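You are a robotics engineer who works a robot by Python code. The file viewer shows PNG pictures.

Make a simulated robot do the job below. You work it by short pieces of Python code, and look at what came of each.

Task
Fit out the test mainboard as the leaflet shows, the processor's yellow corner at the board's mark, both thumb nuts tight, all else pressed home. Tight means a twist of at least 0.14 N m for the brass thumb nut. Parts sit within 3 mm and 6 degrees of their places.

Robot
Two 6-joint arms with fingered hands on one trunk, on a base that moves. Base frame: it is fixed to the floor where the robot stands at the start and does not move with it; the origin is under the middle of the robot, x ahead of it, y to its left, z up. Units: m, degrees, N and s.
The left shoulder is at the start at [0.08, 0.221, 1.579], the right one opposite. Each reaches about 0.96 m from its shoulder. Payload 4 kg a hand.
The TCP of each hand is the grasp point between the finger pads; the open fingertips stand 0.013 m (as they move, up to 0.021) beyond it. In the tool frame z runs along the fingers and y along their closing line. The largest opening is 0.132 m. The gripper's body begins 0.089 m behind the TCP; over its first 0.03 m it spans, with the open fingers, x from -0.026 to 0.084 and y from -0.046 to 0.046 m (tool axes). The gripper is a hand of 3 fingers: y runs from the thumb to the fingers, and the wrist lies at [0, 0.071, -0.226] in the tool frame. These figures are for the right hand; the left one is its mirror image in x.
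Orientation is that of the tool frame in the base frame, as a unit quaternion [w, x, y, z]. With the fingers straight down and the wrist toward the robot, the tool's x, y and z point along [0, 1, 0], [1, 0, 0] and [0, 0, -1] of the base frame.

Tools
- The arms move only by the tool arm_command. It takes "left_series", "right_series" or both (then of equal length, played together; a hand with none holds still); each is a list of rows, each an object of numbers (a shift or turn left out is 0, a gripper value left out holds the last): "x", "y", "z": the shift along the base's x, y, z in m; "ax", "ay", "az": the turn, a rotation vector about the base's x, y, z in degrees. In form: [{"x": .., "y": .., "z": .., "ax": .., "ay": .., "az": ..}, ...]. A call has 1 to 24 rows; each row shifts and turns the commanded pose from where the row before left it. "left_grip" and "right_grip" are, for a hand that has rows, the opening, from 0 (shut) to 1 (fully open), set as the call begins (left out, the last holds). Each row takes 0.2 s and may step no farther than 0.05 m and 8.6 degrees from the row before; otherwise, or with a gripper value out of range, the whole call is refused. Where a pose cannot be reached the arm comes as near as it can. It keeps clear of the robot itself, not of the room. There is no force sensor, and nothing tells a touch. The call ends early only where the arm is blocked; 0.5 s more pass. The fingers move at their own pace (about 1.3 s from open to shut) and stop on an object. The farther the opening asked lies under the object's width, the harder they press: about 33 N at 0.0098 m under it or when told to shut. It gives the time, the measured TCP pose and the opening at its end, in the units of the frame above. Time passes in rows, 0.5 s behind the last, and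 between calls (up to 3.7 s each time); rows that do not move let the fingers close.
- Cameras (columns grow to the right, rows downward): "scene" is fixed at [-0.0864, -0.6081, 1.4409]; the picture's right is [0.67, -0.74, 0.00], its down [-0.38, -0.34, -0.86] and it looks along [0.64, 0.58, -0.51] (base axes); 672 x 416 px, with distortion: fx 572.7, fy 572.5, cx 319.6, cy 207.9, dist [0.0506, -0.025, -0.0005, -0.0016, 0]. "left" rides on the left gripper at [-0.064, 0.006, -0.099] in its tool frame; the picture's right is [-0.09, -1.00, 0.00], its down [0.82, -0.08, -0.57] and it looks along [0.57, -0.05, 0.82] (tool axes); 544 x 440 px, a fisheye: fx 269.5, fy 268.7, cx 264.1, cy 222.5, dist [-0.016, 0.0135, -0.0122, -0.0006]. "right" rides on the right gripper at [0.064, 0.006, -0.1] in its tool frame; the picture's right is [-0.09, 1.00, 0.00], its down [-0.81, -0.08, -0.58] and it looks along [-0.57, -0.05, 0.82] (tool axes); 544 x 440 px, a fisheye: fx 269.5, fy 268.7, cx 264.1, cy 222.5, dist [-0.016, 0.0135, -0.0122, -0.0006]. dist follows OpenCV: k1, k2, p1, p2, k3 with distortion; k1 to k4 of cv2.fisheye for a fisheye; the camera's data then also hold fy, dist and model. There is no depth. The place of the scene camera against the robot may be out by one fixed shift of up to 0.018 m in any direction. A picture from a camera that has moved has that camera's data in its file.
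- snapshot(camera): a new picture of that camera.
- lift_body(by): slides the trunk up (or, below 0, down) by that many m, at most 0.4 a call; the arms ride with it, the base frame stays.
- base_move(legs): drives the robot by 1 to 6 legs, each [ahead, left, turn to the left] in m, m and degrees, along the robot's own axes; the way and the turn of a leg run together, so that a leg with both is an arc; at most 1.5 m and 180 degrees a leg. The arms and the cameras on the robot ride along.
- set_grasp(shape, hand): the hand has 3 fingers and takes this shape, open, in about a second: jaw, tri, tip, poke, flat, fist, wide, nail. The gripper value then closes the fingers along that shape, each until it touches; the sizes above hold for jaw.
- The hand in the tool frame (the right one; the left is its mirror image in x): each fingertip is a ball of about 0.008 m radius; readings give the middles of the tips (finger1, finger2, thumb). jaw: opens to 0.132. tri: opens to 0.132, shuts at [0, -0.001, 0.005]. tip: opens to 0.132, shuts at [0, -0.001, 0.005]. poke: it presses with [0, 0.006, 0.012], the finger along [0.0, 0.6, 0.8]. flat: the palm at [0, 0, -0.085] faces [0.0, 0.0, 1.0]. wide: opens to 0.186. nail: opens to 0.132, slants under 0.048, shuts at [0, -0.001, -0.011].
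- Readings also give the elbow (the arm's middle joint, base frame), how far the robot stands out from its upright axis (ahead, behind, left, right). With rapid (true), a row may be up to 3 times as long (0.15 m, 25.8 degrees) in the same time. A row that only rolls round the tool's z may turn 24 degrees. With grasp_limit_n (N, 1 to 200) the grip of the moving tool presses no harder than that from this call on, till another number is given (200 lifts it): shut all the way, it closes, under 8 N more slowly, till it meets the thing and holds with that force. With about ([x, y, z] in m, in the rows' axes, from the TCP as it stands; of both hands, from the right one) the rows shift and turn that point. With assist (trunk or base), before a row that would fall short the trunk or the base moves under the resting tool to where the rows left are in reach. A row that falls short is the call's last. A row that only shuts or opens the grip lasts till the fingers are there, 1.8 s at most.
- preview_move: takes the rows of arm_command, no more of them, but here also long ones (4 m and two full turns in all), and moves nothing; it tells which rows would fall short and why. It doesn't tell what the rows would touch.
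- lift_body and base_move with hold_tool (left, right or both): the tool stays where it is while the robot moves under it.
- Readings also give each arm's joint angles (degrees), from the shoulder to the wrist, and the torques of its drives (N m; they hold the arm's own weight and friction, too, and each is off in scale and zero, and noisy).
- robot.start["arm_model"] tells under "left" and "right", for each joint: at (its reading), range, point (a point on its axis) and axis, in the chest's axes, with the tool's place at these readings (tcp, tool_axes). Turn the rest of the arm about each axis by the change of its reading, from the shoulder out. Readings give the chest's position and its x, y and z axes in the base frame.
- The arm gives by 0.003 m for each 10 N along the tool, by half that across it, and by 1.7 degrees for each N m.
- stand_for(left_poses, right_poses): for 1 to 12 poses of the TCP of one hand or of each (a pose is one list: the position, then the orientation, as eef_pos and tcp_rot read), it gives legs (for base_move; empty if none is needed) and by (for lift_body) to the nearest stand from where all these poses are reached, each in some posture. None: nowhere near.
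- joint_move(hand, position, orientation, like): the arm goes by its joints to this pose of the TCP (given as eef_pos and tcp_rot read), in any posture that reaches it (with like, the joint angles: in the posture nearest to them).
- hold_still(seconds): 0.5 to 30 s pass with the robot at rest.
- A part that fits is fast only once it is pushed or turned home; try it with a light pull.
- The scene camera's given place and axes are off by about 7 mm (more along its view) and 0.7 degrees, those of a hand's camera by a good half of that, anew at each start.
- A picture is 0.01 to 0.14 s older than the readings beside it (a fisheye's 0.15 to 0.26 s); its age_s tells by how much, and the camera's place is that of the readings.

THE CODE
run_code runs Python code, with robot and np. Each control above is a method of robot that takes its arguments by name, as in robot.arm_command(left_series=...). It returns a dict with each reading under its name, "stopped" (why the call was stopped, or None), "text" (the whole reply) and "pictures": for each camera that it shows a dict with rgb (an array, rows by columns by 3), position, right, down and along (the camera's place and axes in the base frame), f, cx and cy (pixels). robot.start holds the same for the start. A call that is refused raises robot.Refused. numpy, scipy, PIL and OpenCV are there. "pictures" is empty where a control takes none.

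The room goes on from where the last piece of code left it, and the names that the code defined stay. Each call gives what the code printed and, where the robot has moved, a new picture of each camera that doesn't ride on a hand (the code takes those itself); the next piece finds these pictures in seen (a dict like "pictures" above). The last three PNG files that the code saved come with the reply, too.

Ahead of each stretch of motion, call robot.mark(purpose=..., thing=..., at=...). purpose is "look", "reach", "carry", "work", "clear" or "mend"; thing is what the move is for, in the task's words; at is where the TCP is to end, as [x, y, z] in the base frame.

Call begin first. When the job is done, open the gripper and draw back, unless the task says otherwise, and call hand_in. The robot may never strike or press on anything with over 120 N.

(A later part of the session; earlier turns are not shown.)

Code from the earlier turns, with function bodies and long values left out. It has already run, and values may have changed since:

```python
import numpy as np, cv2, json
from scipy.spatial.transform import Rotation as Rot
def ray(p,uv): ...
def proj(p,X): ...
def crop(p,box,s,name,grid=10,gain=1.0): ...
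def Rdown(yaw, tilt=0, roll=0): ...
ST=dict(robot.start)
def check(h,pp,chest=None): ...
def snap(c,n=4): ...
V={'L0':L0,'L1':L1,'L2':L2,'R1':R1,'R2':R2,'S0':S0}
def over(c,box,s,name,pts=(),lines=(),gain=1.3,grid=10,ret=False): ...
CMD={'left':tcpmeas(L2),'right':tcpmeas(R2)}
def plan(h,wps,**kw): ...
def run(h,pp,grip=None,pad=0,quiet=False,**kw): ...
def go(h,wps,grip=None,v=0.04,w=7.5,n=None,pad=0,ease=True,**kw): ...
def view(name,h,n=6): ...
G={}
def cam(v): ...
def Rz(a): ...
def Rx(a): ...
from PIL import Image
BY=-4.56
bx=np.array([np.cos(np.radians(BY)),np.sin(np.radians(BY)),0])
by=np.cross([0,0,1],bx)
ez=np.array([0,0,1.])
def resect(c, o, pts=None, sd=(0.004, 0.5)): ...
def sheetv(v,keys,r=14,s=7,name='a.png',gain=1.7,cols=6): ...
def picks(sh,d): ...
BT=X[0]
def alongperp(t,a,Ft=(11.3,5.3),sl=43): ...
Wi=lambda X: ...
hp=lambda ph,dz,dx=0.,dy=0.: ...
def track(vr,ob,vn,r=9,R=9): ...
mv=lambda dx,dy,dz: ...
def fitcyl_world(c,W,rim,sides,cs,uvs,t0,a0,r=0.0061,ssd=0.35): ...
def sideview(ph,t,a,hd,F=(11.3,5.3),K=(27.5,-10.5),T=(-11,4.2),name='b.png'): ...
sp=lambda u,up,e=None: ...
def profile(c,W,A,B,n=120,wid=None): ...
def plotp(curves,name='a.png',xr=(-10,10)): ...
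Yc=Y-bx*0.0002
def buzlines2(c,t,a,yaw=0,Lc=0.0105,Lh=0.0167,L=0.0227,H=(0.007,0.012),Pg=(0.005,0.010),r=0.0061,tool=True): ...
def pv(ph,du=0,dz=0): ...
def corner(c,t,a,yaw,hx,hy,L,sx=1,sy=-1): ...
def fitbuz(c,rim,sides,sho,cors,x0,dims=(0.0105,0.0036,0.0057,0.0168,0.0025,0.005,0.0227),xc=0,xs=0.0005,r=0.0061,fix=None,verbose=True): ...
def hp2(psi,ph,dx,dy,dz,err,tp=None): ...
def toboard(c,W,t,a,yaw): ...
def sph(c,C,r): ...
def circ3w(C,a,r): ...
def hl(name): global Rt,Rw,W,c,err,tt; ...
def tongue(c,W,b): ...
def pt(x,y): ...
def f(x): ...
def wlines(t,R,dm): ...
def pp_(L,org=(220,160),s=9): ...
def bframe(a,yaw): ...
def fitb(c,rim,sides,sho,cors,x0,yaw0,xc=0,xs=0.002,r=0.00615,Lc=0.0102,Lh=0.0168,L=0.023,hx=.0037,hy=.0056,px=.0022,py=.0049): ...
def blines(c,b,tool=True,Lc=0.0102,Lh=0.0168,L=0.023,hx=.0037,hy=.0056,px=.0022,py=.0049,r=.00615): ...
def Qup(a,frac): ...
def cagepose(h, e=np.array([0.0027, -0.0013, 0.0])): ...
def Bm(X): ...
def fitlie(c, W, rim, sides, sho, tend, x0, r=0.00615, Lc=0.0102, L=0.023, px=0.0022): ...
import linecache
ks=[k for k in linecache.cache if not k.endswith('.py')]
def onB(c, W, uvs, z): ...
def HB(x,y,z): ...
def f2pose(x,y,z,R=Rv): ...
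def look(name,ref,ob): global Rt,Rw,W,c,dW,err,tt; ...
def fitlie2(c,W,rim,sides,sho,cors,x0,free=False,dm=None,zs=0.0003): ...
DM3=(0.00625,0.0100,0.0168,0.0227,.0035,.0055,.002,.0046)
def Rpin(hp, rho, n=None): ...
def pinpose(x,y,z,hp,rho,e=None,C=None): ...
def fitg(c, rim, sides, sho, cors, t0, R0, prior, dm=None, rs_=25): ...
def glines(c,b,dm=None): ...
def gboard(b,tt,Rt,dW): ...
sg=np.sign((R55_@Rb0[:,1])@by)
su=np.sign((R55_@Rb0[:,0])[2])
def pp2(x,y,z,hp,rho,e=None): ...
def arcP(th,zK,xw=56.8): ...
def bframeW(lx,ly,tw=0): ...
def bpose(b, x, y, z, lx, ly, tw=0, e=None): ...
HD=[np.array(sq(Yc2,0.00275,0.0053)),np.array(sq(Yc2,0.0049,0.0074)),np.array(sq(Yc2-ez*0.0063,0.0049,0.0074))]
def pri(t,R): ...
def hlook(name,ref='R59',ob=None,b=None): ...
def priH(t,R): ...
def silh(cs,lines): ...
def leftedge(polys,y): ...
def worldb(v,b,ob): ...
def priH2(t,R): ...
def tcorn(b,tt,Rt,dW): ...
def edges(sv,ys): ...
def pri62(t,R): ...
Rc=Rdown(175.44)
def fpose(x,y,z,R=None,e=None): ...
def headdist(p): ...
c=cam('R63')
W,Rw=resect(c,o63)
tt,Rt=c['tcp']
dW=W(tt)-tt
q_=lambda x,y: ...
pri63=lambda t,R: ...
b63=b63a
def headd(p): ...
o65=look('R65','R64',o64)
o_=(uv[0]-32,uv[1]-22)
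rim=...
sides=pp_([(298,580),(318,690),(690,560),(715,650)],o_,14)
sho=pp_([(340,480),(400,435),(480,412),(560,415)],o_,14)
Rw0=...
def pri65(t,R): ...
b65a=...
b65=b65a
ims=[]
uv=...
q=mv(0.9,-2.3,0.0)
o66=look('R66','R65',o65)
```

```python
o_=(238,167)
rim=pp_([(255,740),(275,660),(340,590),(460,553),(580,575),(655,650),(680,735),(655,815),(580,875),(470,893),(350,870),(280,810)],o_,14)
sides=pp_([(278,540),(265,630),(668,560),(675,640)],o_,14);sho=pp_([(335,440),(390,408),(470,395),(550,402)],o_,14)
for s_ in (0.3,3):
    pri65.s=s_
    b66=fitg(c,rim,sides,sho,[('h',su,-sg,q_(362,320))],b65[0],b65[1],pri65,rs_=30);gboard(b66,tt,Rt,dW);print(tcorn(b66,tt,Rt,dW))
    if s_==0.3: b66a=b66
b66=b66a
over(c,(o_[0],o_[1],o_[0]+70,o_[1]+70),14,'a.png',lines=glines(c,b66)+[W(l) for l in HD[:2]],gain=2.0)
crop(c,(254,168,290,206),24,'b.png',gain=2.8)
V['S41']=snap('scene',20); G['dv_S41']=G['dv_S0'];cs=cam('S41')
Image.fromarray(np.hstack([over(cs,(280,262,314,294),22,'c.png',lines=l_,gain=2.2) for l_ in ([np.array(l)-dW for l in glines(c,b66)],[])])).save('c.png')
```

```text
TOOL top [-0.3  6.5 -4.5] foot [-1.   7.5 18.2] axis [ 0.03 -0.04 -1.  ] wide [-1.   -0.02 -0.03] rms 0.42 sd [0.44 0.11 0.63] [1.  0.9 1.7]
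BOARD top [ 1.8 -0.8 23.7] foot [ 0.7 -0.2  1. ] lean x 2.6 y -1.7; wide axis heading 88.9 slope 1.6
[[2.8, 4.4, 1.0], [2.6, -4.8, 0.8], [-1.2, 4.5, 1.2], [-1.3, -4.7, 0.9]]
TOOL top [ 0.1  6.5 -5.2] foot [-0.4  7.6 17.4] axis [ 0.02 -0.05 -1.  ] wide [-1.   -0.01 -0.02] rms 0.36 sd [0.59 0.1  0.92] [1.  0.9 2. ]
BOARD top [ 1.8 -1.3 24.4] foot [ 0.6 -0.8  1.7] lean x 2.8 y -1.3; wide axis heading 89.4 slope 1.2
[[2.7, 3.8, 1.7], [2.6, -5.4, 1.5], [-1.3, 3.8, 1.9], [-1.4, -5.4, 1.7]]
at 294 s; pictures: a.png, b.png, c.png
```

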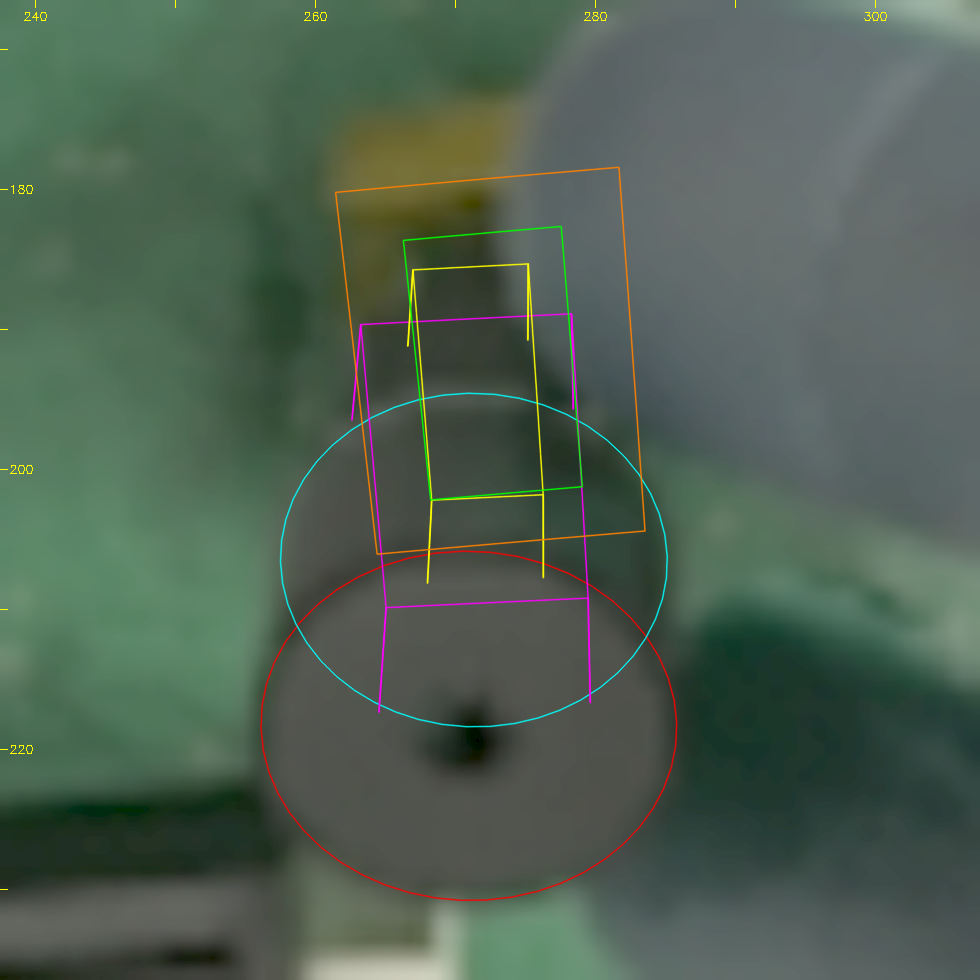

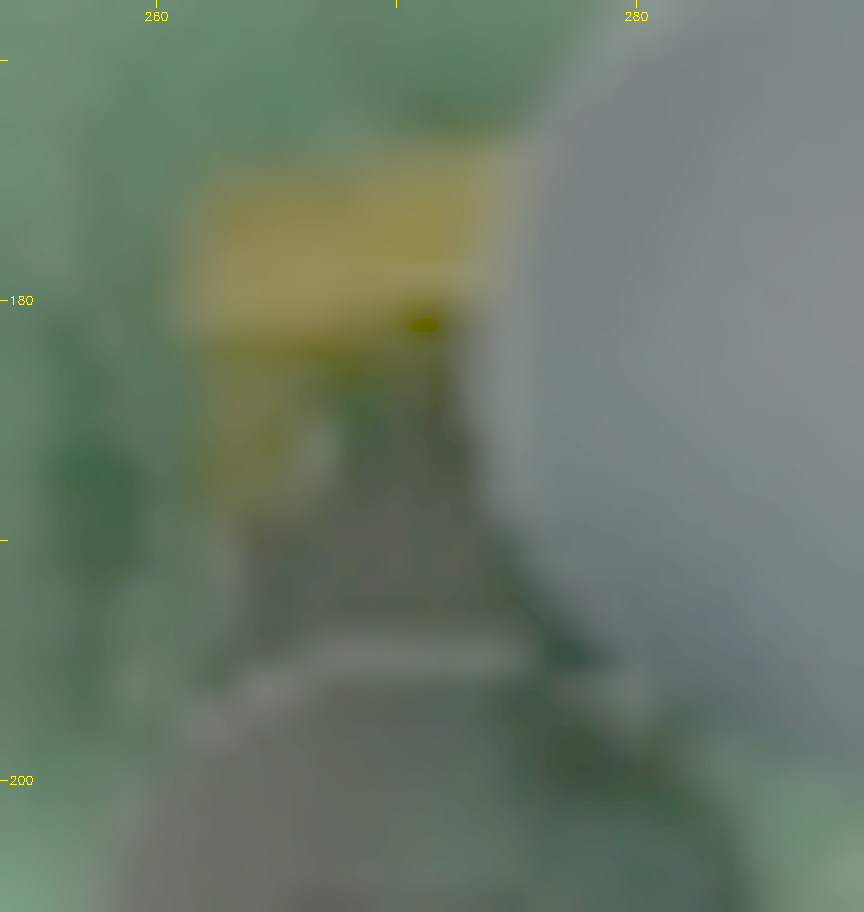

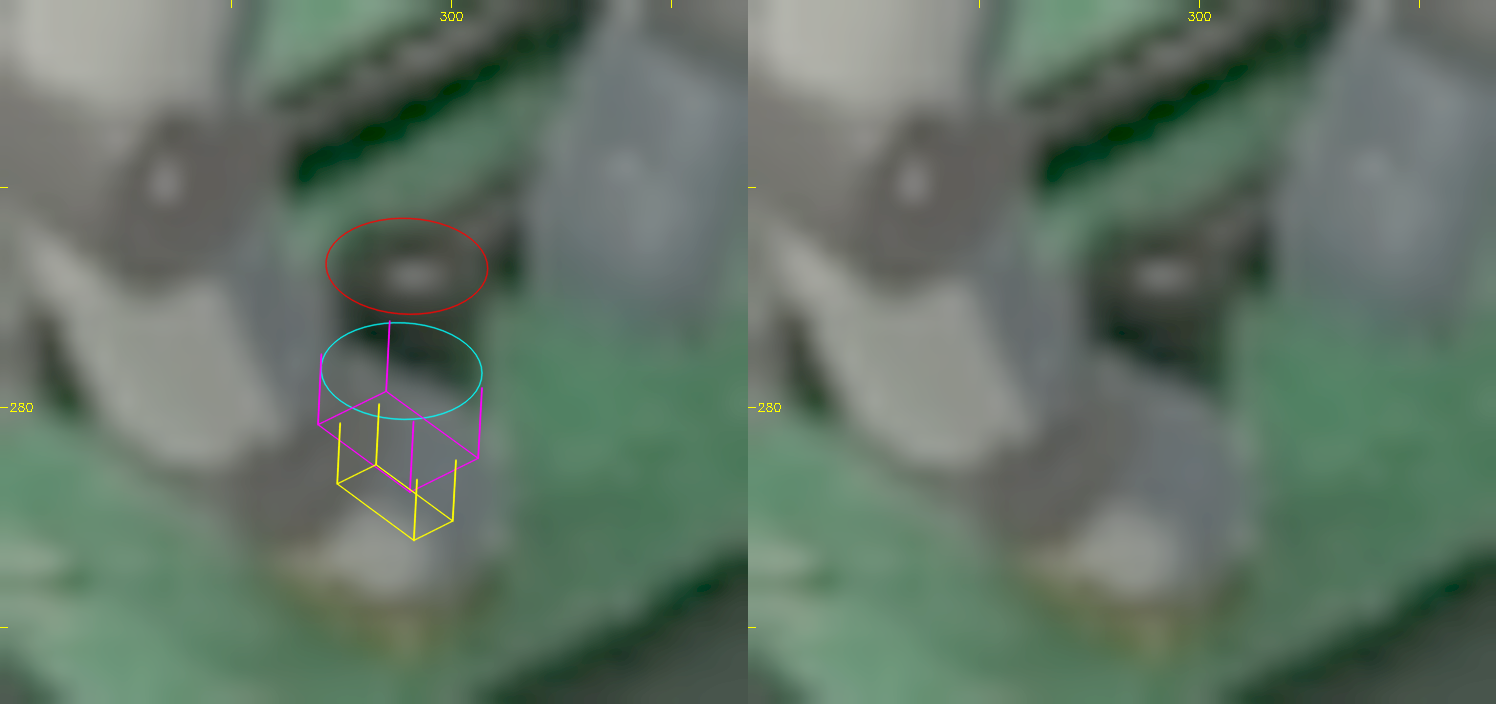

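```python
print('first attempt top',BT,Bm(BT))
q=mv(-2.6,0.6,0.6)
robot.mark(purpose='mend',thing='buzzer',at=q[0].tolist())
go('right',[q],n=2,pad=2)
view('R67','right',n=20);o67=look('R67','R66',o66)
L66=[np.array(l)-(resect(cam('R66'),o66)[0](cam('R66')['tcp'][0])-cam('R66')['tcp'][0]) for l in glines(cam('R66'),b66)]
over(c,(238,167,308,237),14,'a.png',lines=[W(l) for l in L66+HD[:2]],gain=2.0)
crop(c,(248,166,284,204),24,'b.png',gain=2.8)
```

```text
first attempt top [ 0.4578661  -0.05688502  0.84730632] [ 0.15236594  1.74010071 22.66350554]
right t295.1 at [ 0.463  -0.0599  0.8447] err mm [ 3.  -0.7  0.2] deg [-0.24  0.09 -0.06] w 0.0175 q [-41.7, -15.2, 0.0, 87.4, -38.1, -49.0, -114.2] tau [-0.89, 3.15, -2.05, 8.77, -0.36, 0.11, 0.4] stopped None
t [ 0.4619 -0.0593  0.8444] ypr [ 0.09  0.06 -0.17] sd [0.14 0.23 0.36] [0.17 0.19 0.09] rms px 0.39
world seen shifted by mm [-0.43  0.29  0.07] {'hsL': [-0.1, -0.3], 'sFR': [0.0, -0.4], 'studR': [-0.1, 1.2], 'studL': [0.5, 0.6], 'cC': [-0.3, -0.3], 'r1n': [-0.2, -0.4], 'r2n': [0.0, -0.0], 'wNR': [0.2, 0.8], 'wNL': [0.6, 0.3], 'cB': [-0.4, -0.3]}
err [ 2.76 -0.75 -0.29] tips [[-11.6, -12.5, 14.5], [-10.6, 10.9, 14.7], [23.3, -0.5, 15.2]]
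t [ 0.465  -0.0613  0.8444] ypr [ 0.02  0.05 -0.14] sd [0.14 0.24 0.37] [0.15 0.19 0.08] rms px 0.42
world seen shifted by mm [-0.32 -0.46  0.3 ] {'hsL': [-0.0, -0.4], 'sFR': [-0.0, -0.4], 'studR': [-0.1, 1.1], 'studL': [0.7, 0.5], 'cC': [-0.1, -0.2], 'r1n': [-0.3, -0.3], 'r2n': [-0.1, 0.0], 'wNR': [0.3, 0.8], 'wNL': [0.5, 0.2], 'cB': [-0.8, -0.6]}
t [ 0.465  -0.0613  0.8444] ypr [ 0.02  0.05 -0.14] sd [0.14 0.24 0.37] [0.15 0.19 0.08] rms px 0.42
world seen shifted by mm [-0.32 -0.46  0.3 ] {'hsL': [-0.0, -0.4], 'sFR': [-0.0, -0.4], 'studR': [-0.1, 1.1], 'studL': [0.7, 0.5], 'cC': [-0.1, -0.2], 'r1n': [-0.3, -0.3], 'r2n': [-0.1, 0.0], 'wNR': [0.3, 0.8], 'wNL': [0.5, 0.2], 'cB': [-0.8, -0.6]}
t [ 0.465  -0.0613  0.8444] ypr [ 0.02  0.05 -0.14] sd [0.14 0.24 0.37] [0.15 0.19 0.08] rms px 0.42
world seen shifted by mm [-0.32 -0.46  0.3 ] {'hsL': [-0.0, -0.4], 'sFR': [-0.0, -0.4], 'studR': [-0.1, 1.1], 'studL': [0.7, 0.5], 'cC': [-0.1, -0.2], 'r1n': [-0.3, -0.3], 'r2n': [-0.1, 0.0], 'wNR': [0.3, 0.8], 'wNL': [0.5, 0.2], 'cB': [-0.8, -0.6]}
t [ 0.465  -0.0613  0.8444] ypr [ 0.02  0.05 -0.14] sd [0.14 0.24 0.37] [0.15 0.19 0.08] rms px 0.42
world seen shifted by mm [-0.32 -0.46  0.3 ] {'hsL': [-0.0, -0.4], 'sFR': [-0.0, -0.4], 'studR': [-0.1, 1.1], 'studL': [0.7, 0.5], 'cC': [-0.1, -0.2], 'r1n': [-0.3, -0.3], 'r2n': [-0.1, 0.0], 'wNR': [0.3, 0.8], 'wNL': [0.5, 0.2], 'cB': [-0.8, -0.6]}
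at 295 s; pictures: scene, a.png, b.png
```

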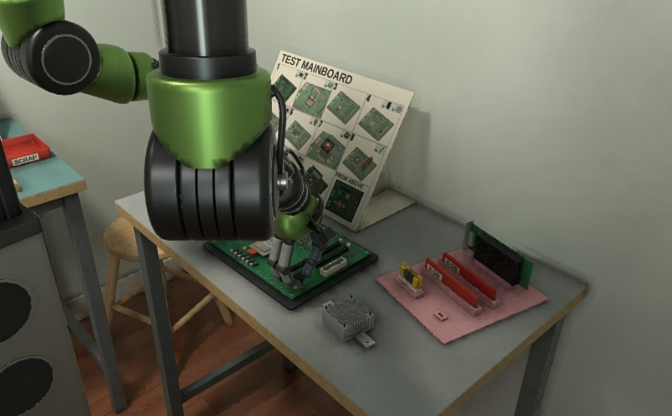

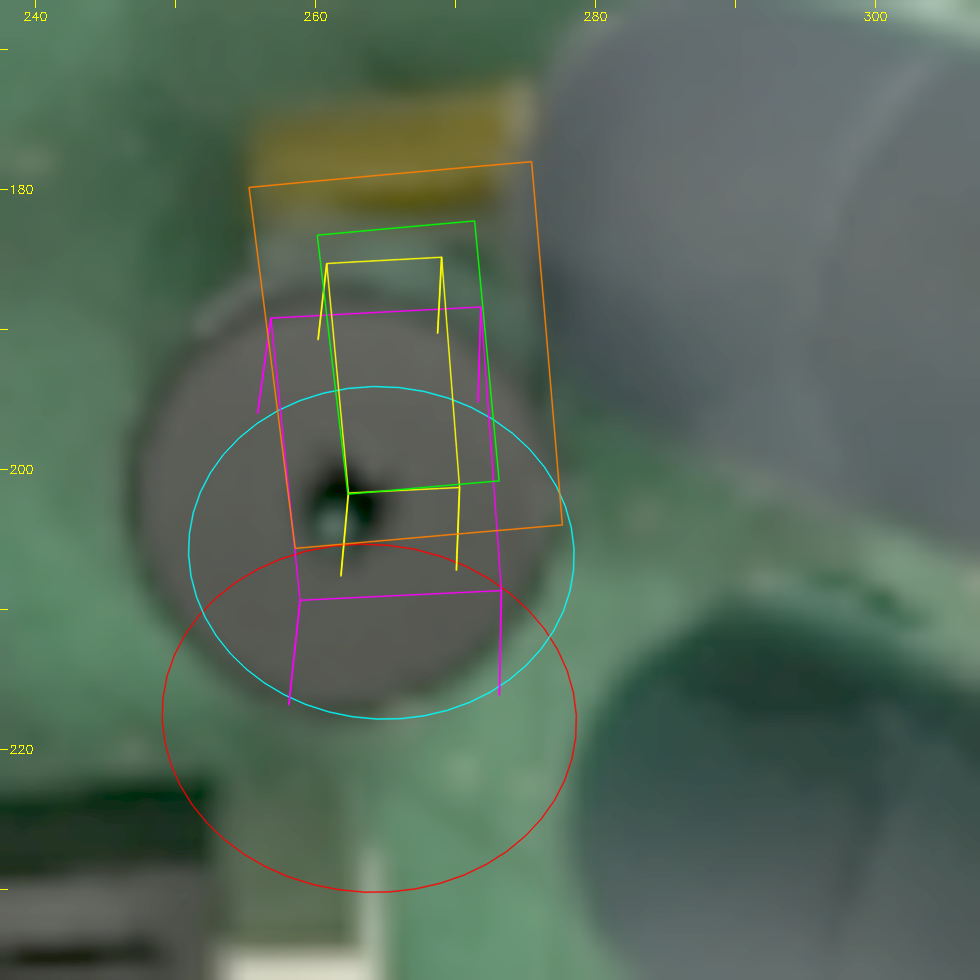

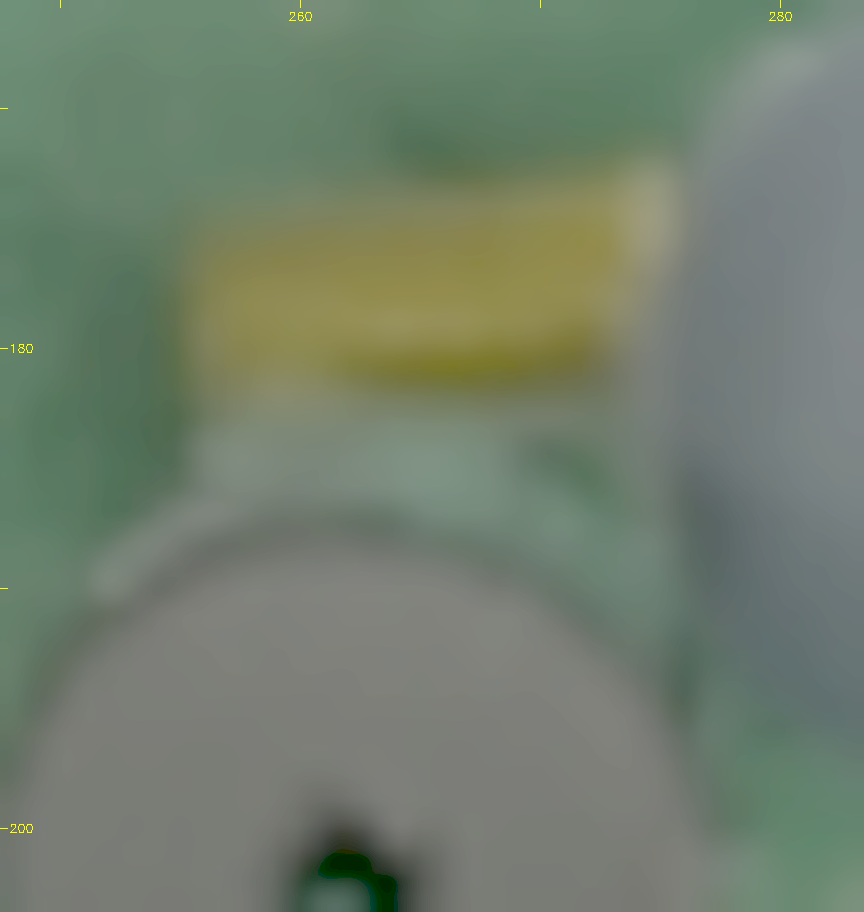

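```python
view('R67','right',n=20);c=cam('R67');W,Rw=resect(c,o67);tt,Rt=c['tcp'];dW=W(tt)-tt
V['S42']=snap('scene',30); G['dv_S42']=G['dv_S0'];cs=cam('S42')
rim=pp_([(125,490),(150,390),(230,315),(340,290),(460,325),(545,410),(570,510),(535,620),(450,700),(350,725),(230,690),(150,600)],o_,14)
from scipy.optimize import least_squares
def rimfit(c,rim,r=0.00625):
    d=ray(c,rim);s=least_squares(lambda x:np.arccos(np.clip(d@(x[:3]/np.linalg.norm(x[:3])),-1,1))-x[3],np.r_[d.mean(0),0.05]);u=s.x[:3]/np.linalg.norm(s.x[:3]);return u,r/np.tan(s.x[3])
u_,dist=rimfit(c,rim);print('top by radius',Bm(c['position']+u_*dist-dW),dist)
for z in (21,22,23): 
    X=c['position']+u_*((Yc[2]+dW[2]+z/1e3-c['position'][2])/u_[2])-dW;print(z,Bm(X).round(1),proj(cs,X[None])[0].round(2))
crop(cs,(284,264,314,294),28,'a.png',gain=2.4)
crop(c,(240,168,284,222),18,'b.png',gain=2.2)
```

```text
t [ 0.4619 -0.0593  0.8444] ypr [ 0.09  0.06 -0.17] sd [0.14 0.23 0.36] [0.17 0.19 0.09] rms px 0.39
world seen shifted by mm [-0.43  0.29  0.07] {'hsL': [-0.1, -0.3], 'sFR': [0.0, -0.4], 'studR': [-0.1, 1.2], 'studL': [0.5, 0.6], 'cC': [-0.3, -0.3], 'r1n': [-0.2, -0.4], 'r2n': [0.0, -0.0], 'wNR': [0.2, 0.8], 'wNL': [0.6, 0.3], 'cB': [-0.4, -0.3]}
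top by radius [ 1.57866891 -9.87557604 26.01616963] 0.10683618859244057
21 [ 1.9 -6.9 21. ] [300.44 276.41]
22 [ 1.8 -7.5 22. ] [300.64 276.1 ]
23 [ 1.7 -8.1 23. ] [300.84 275.79]
at 295 s; pictures: a.png, b.png
```

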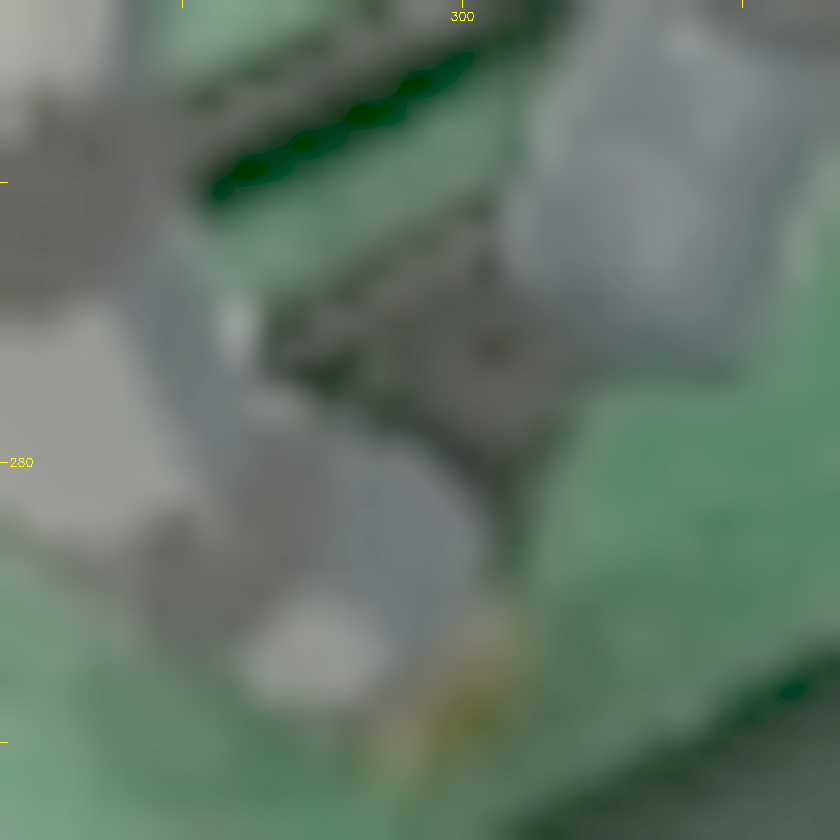

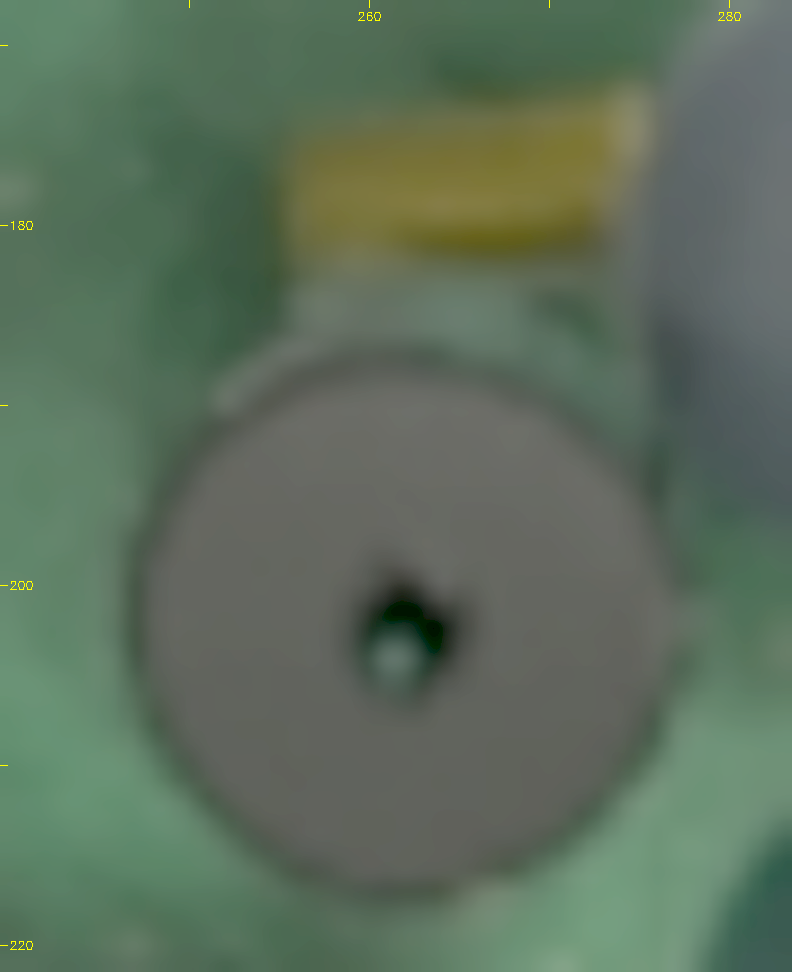

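```python
def rightedge(polys,y):
    xs=[]
    for P_ in polys:
        for a_,b_ in zip(P_,np.roll(P_,-1,0)):
            if (a_[1]-y)*(b_[1]-y)<0: xs.append(a_[0]+(y-a_[1])*(b_[0]-a_[0])/(b_[1]-a_[1]))
    return max(xs) if xs else np.nan
def redges(sv,ys,x0=299):
    g=cam(sv)['rgb'].astype(float)[...,1];out=[]
    for y in ys:
        r=g[y,x0:x0+9];lo=r.min();hi=r[-3:].mean();m=(hi+lo)/2
        i=[k for k in range(8) if r[k]<=m<r[k+1]]
        out.append(x0+i[-1]+(m-r[i[-1]])/(r[i[-1]+1]-r[i[-1]]) if i else np.nan)
    return np.array(out)
ys=range(276,280);e_=redges('S41',ys,297);print('S41',e_.round(2),(e_-[rightedge(silh(cs,L66),y) for y in ys]).round(2))
ys=range(278,284);e_=redges('S42',ys);print(e_.round(2))
ims=[]
for z in (19,20,21,22,23):
    X=c['position']+u_*((Yc[2]+dW[2]+z/1e3-c['position'][2])/u_[2])-dW;tb=Bm(X)
    ly=np.degrees(np.arcsin((tb[1]+0.25)/22.7));lx=np.degrees(np.arcsin((tb[0]-0.3)/22.7))
    Lz=[np.array(l) for l in wlines(X,bframeW(lx,ly),DM3)]
    print(z,'lean',round(ly,1),'foot z',round(z-22.7*bframeW(lx,ly)[2,2],1),(e_-[rightedge(silh(cs,Lz),y) for y in ys]).round(2))
    if z in(19,21,23): ims.append(over(c,(240,168,284,222),11,'b.png',lines=[W(l) for l in Lz],gain=2.2))
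Image.fromarray(np.hstack(ims)).save('b.png')
g=cam('S42')['rgb'][...,1];print(g[273:285,296:308])
```

```text
S41 [301.4  301.3  301.39 301.5 ] [-0.14 -0.19 -0.04  0.2 ]
[304.13 303.89 303.4  302.95 302.93 302.67]
19 lean -14.0 foot z -3.0 [0.56 0.6  0.41 0.26 0.53 0.41]
20 lean -15.5 foot z -1.8 [0.45 0.53 0.36 0.24 0.43 0.44]
21 lean -17.1 foot z -0.7 [0.36 0.47 0.33 0.25 0.41 0.51]
22 lean -18.6 foot z 0.5 [0.28 0.43 0.33 0.28 0.47 0.6 ]
23 lean -20.2 foot z 1.7 [0.23 0.41 0.35 0.16 0.57 0.73]
[[28 22 26 27 26 19 40 40 39 43 50 57]
 [17 25 25 21 20 20 26 32 31 35 42 47]
 [24 21 18 19 20 19 21 24 27 31 35 37]
 [14 20 17 20 20 14 19 24 25 27 30 32]
 [12 20 17 20 22 22 23 24 24 29 35 38]
 [19 14 13 17 21 23 25 25 32 47 53 53]
 [31 21 17 12 14 18 20 20 35 54 55 55]
 [42 39 39 23 11 12 15 25 46 56 55 56]
 [40 40 44 40 24 13 18 36 54 57 57 58]
 [40 41 43 43 38 21 20 41 56 60 59 58]
 [41 40 43 42 45 28 24 47 55 57 55 52]
 [41 42 41 41 42 30 31 47 49 47 46 46]]
at 295 s; pictures: b.png
```

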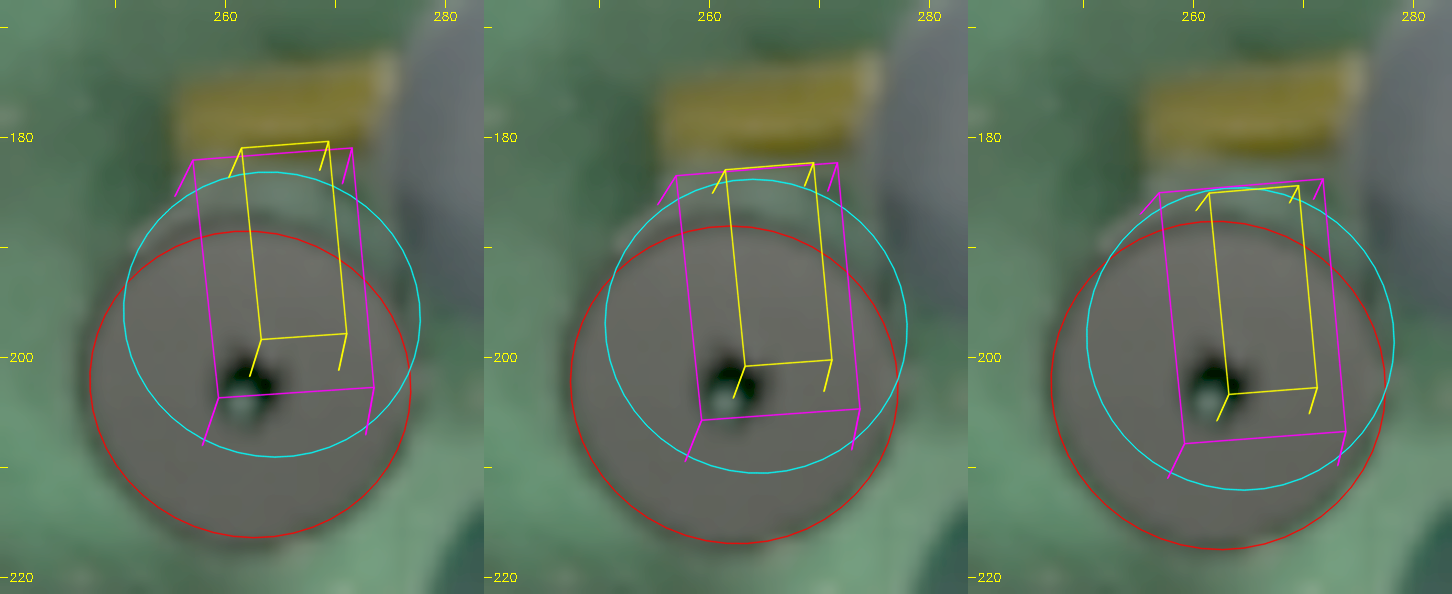

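```python
T1=np.array([0.0,-0.0143,0.0042]);F1=np.array([0.0118,0.0138,0.0051]);C1=T1+(F1-T1)*16.25/31
def tiltR(lx,ly):
    a=Rz(BY)@np.array([np.tan(np.radians(lx)),np.tan(np.radians(ly)),1.]);a/=np.linalg.norm(a);ax=np.cross(ez,a);n=np.linalg.norm(ax)
    return Rot.from_rotvec(ax/max(n,1e-9)*np.arcsin(n)).as_matrix()
X=c['position']+u_*((Yc[2]+dW[2]+0.0207-c['position'][2])/u_[2])-dW;tb=Bm(X);print(tb)
aw=bframeW(4,-16.6)[:,2];topw=X;Pg=X-0.005*aw;print(Bm(Pg))
eC=np.array([0.0027,-0.0008,-0.0001])
Rg=tiltR(2,-13)@Rdown(178)
q=(Pg-Rg@C1-eC,Rg)
pp=plan('right',[(CMD['right'][0]*0.6+q[0]*0.4-bx*0.0018-by*0.0006,Rot.from_rotvec(0.4*Rot.from_matrix(Rg@Rc.T).as_rotvec()).as_matrix()@Rc),q],n=4,ease=False)
print(check('right',pp))
print([[round(float(headd(p+eC+R@np.array(t_))-r_)*1e3,1) for t_,r_ in zip(ST['right_fingertips'],(.0085,.0085,.01))] for p,R in pp])
print([Bm(q[0]+eC+Rg@np.array(t_)).round(1).tolist() for t_ in ST['right_fingertips']], 'pinch axis . buzzer axis',np.degrees(np.arcsin((Rg@(F1-T1))@aw/np.linalg.norm(F1-T1))))
```

```text
[ 1.86844151 -6.73868775 20.7       ]
[ 1.5341291  -5.31344248 15.9191098 ]
([50, 48, 47, 46, 42], array([ -31.,  -20.,    0.,   91.,  -20.,  -33., -129.]))
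[[0.3, 4.6, 6.0], [2.0, 6.1, 4.1], [2.9, 7.4, 3.1], [2.7, 8.2, 3.2], [2.5, 8.9, 3.4]]
[[-14.6, -11.2, 14.6], [-14.7, 11.5, 20.1], [19.8, 1.9, 17.2]] pinch axis . buzzer axis -1.8735285705888052
at 295 s; pictures: none, as the robot has not moved
```

```python
robot.mark(purpose='mend',thing='buzzer',at=q[0].tolist())
run('right',pp,pad=2)
view('R68','right',n=20);c=cam('R68')
sh=sheetv('R68',['hsL','sNR','sFR','studR','studL','pp','cC','cD','cE','nutA','r1n','r2n','wNR','wNL','cF','cA','cB','wFR'],r=12,s=10,name='c.png')
Lz=[np.array(l) for l in wlines(X,bframeW(4,-16.6),DM3)]
over(c,(228,165,298,235),14,'a.png',lines=Lz+HD[:2],gain=2.0)
crop(c,(228,165,298,235),14,'b.png',gain=2.0)
```

```text
right t296.4 at [ 0.4596 -0.0586  0.8447] err mm [ 2.9 -0.3 -1.9] deg [0.15 0.06 0.05] w 0.0175 q [-31.0, -19.7, 0.0, 90.2, -20.5, -32.9, -128.8] tau [-0.54, 1.58, -1.86, 9.13, 0.14, 0.74, 0.42] stopped None
at 296 s; pictures: scene, c.png, a.png, b.png
```

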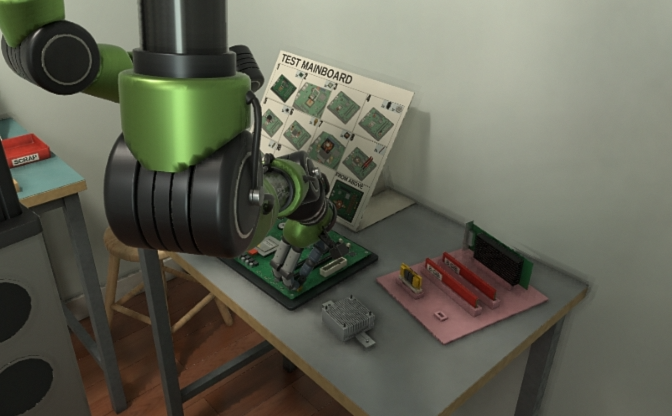

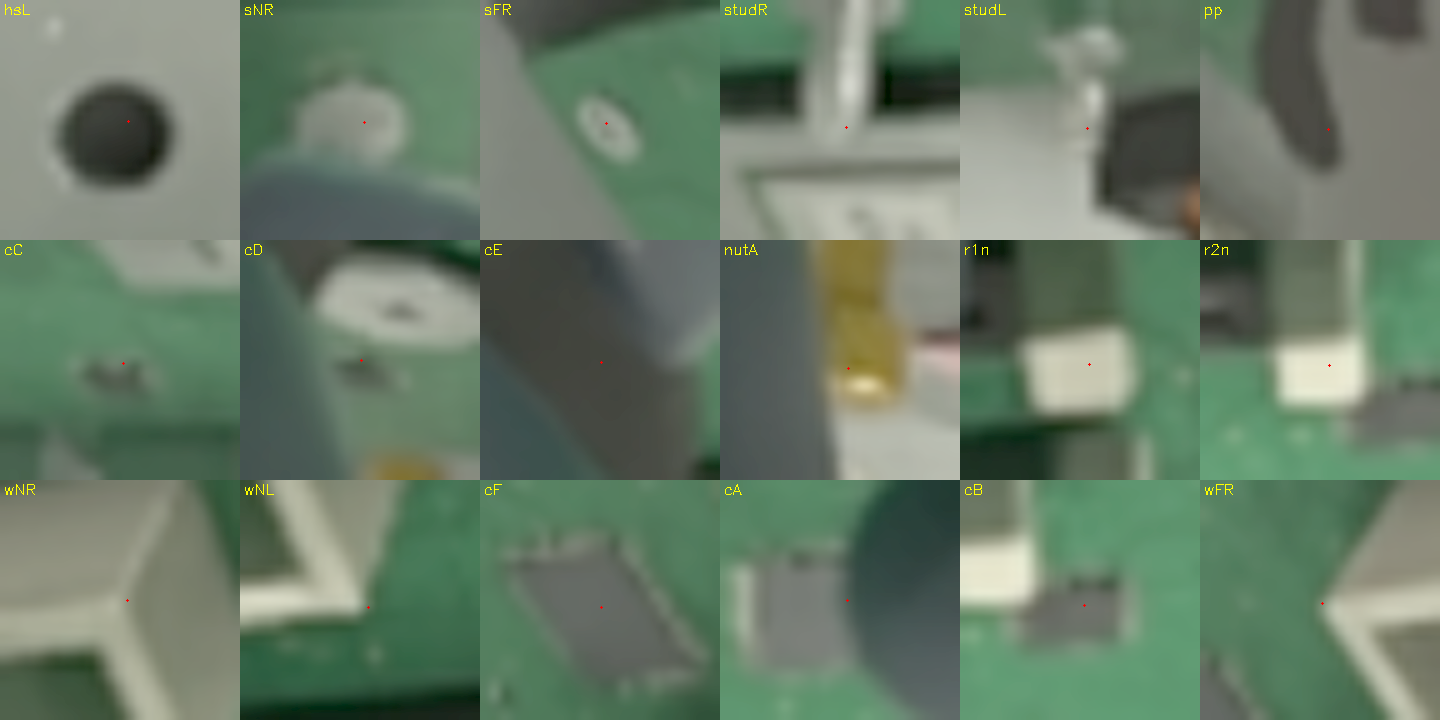

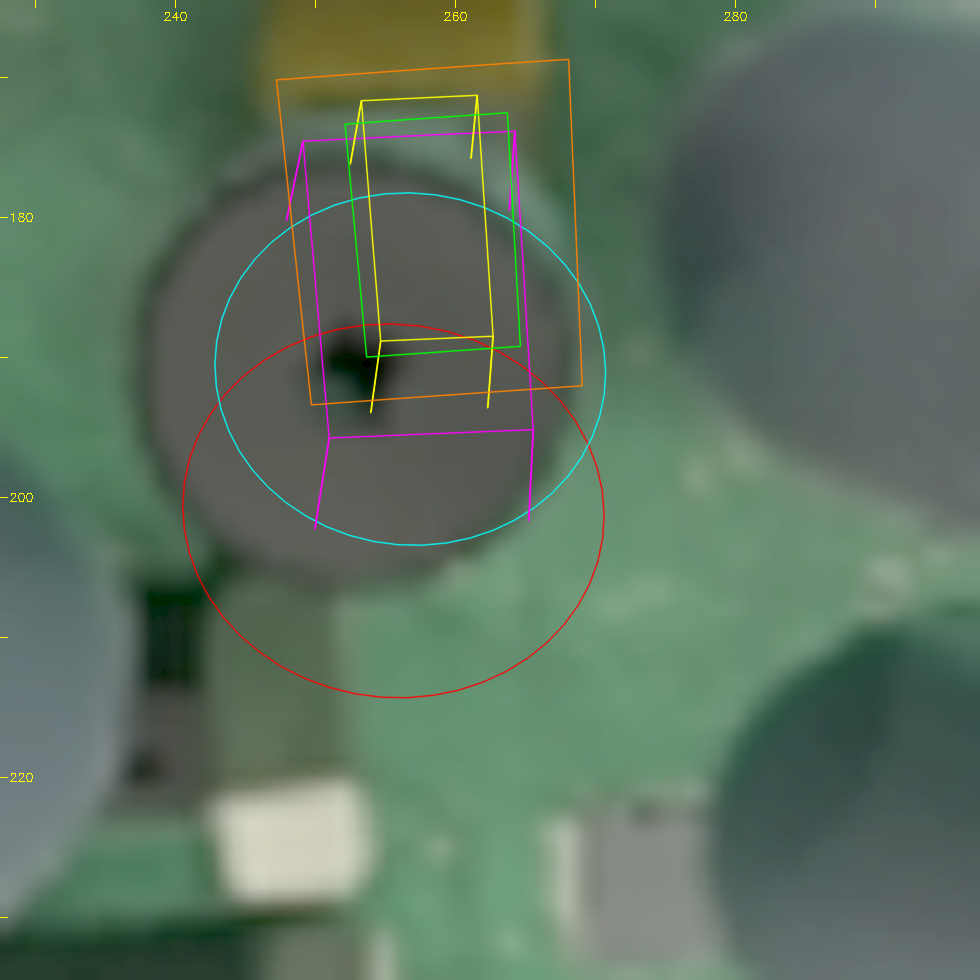

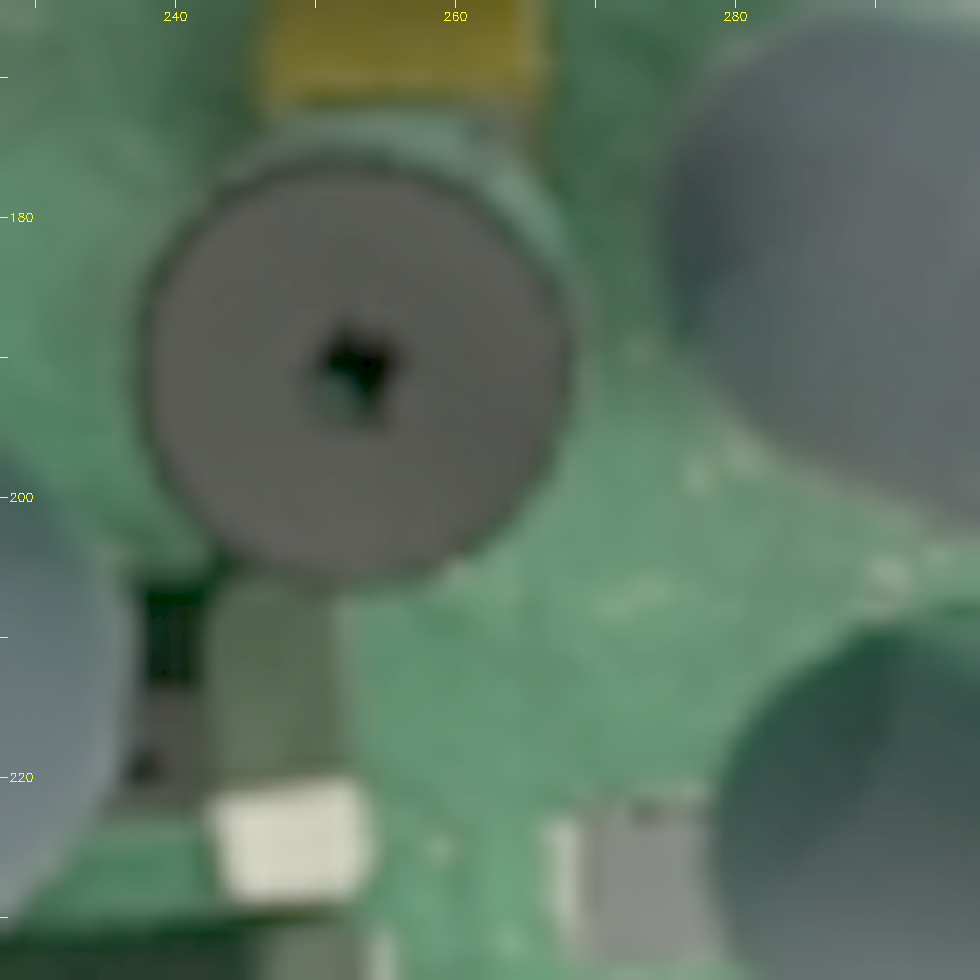

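```python
o68=picks(sh,{'hsL':(115,135),'sFR':(608,130),'studR':(838,135),'cC':(115,377),'r1n':(1078,372),'r2n':(1321,375),'wNR':(120,602),'wNL':(363,611),'cF':(603,613),'cB':(1070,615),'wFR':(1323,605)})
W,Rw=resect(c,o68); tt,Rt=c['tcp']; err=(tt-CMD['right'][0])-(W(tt)-tt); dW=W(tt)-tt; print(err*1e3)
o_=(228,165)
rim=pp_([(133,370),(160,260),(240,180),(350,153),(470,185),(550,265),(577,365),(550,475),(470,560),(360,592),(240,560),(160,480)],o_,14)
u_,dist=rimfit(c,rim);print('top by radius',Bm(c['position']+u_*dist-dW))
V['S43']=snap('scene',30); G['dv_S43']=G['dv_S0'];cs=cam('S43');ims=[]
for z in (17,18.5,20,21.5):
    X=c['position']+u_*((Yc[2]+dW[2]+z/1e3-c['position'][2])/u_[2])-dW;tb=Bm(X)
    ly=np.degrees(np.arcsin((tb[1]+0.25)/22.7));lx=np.degrees(np.arctan2(tb[0]-0.3,22.7*np.cos(np.radians(ly))))
    Rb=bframeW(lx,ly);Lz=[np.array(l) for l in wlines(X,Rb,DM3)]
    print(tb.round(1),'lean',round(lx,1),round(ly,1),'foot z',round(z-22.7*Rb[2,2],1))
    ims.append(over(c,(234,160,272,210),9,'b.png',lines=[W(l) for l in Lz],gain=2.2))
Image.fromarray(np.hstack(ims)).save('b.png')
crop(cs,(284,264,316,294),26,'a.png',gain=2.4)
```

```text
t [ 0.4606 -0.0576  0.8448] ypr [ 0.   -0.05  0.53] sd [0.13 0.19 0.27] [0.13 0.14 0.09] rms px 0.19
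world seen shifted by mm [ 0.73  0.39 -0.36] {'hsL': [0.2, 0.1], 'sFR': [0.0, -0.3], 'studR': [-0.1, 0.1], 'cC': [0.3, 0.0], 'r1n': [-0.1, -0.2], 'r2n': [-0.2, -0.3], 'wNR': [0.1, 0.3], 'wNL': [-0.2, 0.1], 'cF': [-0.1, -0.1], 'cB': [0.5, -0.1], 'wFR': [-0.2, 0.2]}
[ 2.45108839 -0.09042946 -1.09985732]
top by radius [  1.84698619 -14.01551477  22.24729628]
[ 2.  -9.4 17. ] lean 4.8 -23.8 foot z -3.7
[  2.  -10.7  18.5] lean 4.8 -27.5 foot z -1.6
[  1.9 -12.   20. ] lean 4.8 -31.3 foot z 0.6
[  1.9 -13.4  21.5] lean 4.9 -35.3 foot z 3.0
at 296 s; pictures: b.png, a.png
```

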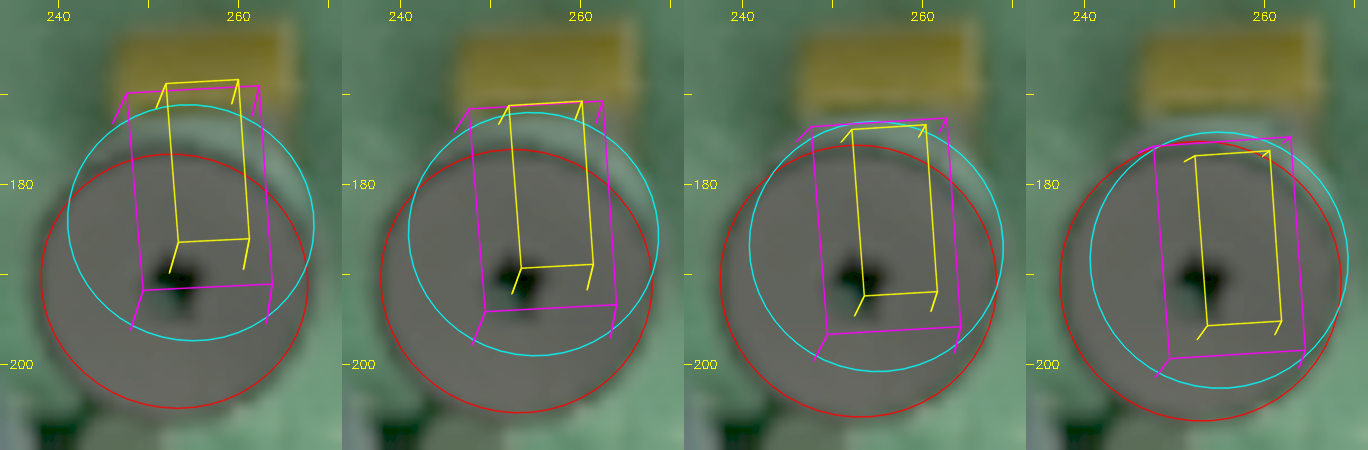

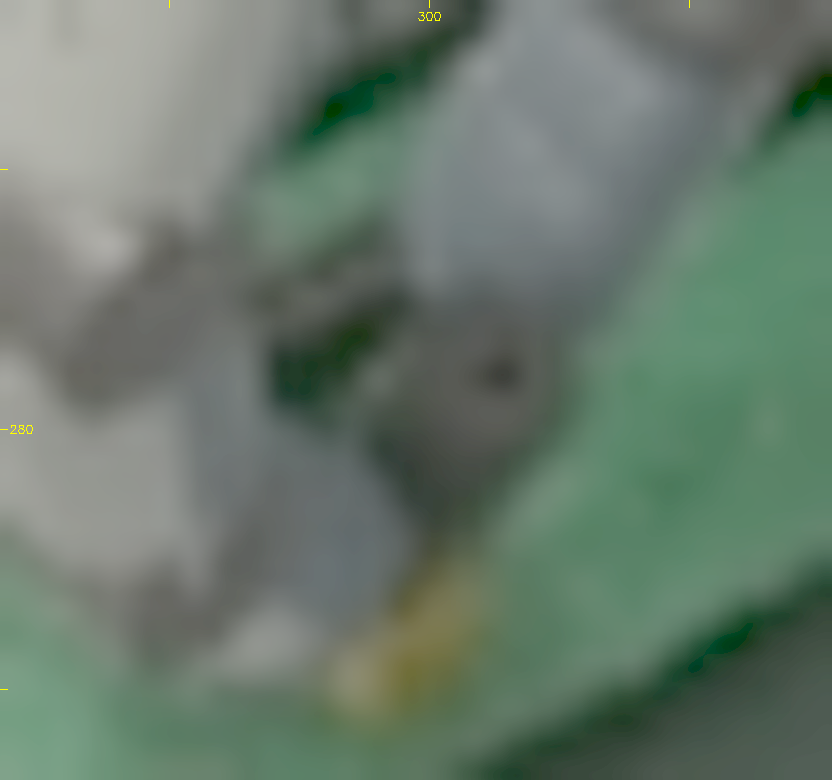

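```python
X=c['position']+u_*((Yc[2]+dW[2]+0.0184-c['position'][2])/u_[2])-dW;print(Bm(X))
aw=bframeW(5,-30)[:,2];topw=X;Pg=X-0.005*aw;print(Bm(Pg))
eC=np.array([0.0025,-0.0001,-0.0006])
Rg=tiltR(3,-26)@Rdown(178)
q=(Pg-Rg@C1-eC,Rg)
pp=plan('right',[q],n=3,ease=False)
print(check('right',pp))
print([[round(float(headd(p+eC+R@np.array(t_))-r_)*1e3,1) for t_,r_ in zip(ST['right_fingertips'],(.0085,.0085,.01))] for p,R in pp])
print([Bm(q[0]+eC+Rg@np.array(t_)).round(1).tolist() for t_ in ST['right_fingertips']], 'pinch axis . buzzer axis',np.degrees(np.arcsin((Rg@(F1-T1))@aw/np.linalg.norm(F1-T1))),'cam',q[0]+Rg@np.array([.064,.006,-.1]))
robot.mark(purpose='mend',thing='buzzer',at=q[0].tolist())
go('right',[q],n=3,pad=2)
view('R69','right',n=20);o69=look('R69','R68',o68)
Lz=[np.array(l) for l in wlines(X,bframeW(5,-30),DM3)]
over(c,(228,160,298,230),14,'a.png',lines=[W(l) for l in Lz+HD[:2]],gain=2.0)
```

```text
[  1.99516721 -10.62639864  18.4       ]
[ 1.61741292 -8.13354377 14.0822487 ]
([42, 34, 23, 8], array([ -18.,  -22.,    0.,   89.,   17.,  -23., -164.]))
[[1.9, 11.3, 4.7], [2.0, 10.5, 4.2], [2.2, 9.7, 3.8], [2.5, 8.9, 3.4]]
[[-14.6, -13.6, 11.7], [-14.4, 7.3, 22.2], [19.9, -1.4, 16.7]] pinch axis . buzzer axis -1.5122172356163919 cam [ 0.44956158 -0.16454997  0.90803973]
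right t297.8 at [ 0.46   -0.0641  0.8455] err mm [ 3.2 -0.8 -0.7] deg [-0.12  0.17 -0.12] w 0.0175 q [-18.0, -21.5, 0.0, 88.4, 15.9, -22.9, -162.6] tau [-1.26, 1.38, -2.18, 8.51, 0.28, 0.55, 0.44] stopped None
t [ 0.4613 -0.0645  0.8451] ypr [ 0.13  0.35 -0.45] sd [0.2  0.32 0.61] [0.23 0.36 0.09] rms px 1.83
world seen shifted by mm [ 0.75 -0.6  -0.08] {'hsL': [0.1, 0.1], 'sFR': [0.6, -1.4], 'studR': [0.1, 5.5], 'cC': [-0.2, 0.4], 'r2n': [0.1, -0.7], 'wNR': [-1.0, 0.5], 'wNL': [1.1, -0.6], 'cB': [-0.1, -6.5], 'wFR': [-1.1, 0.8]}
err [ 3.01 -0.02 -1.02] tips [[-14.1, -13.4, 11.3], [-13.9, 7.5, 21.8], [20.4, -1.3, 16.2]]
at 298 s; pictures: scene, a.png
```

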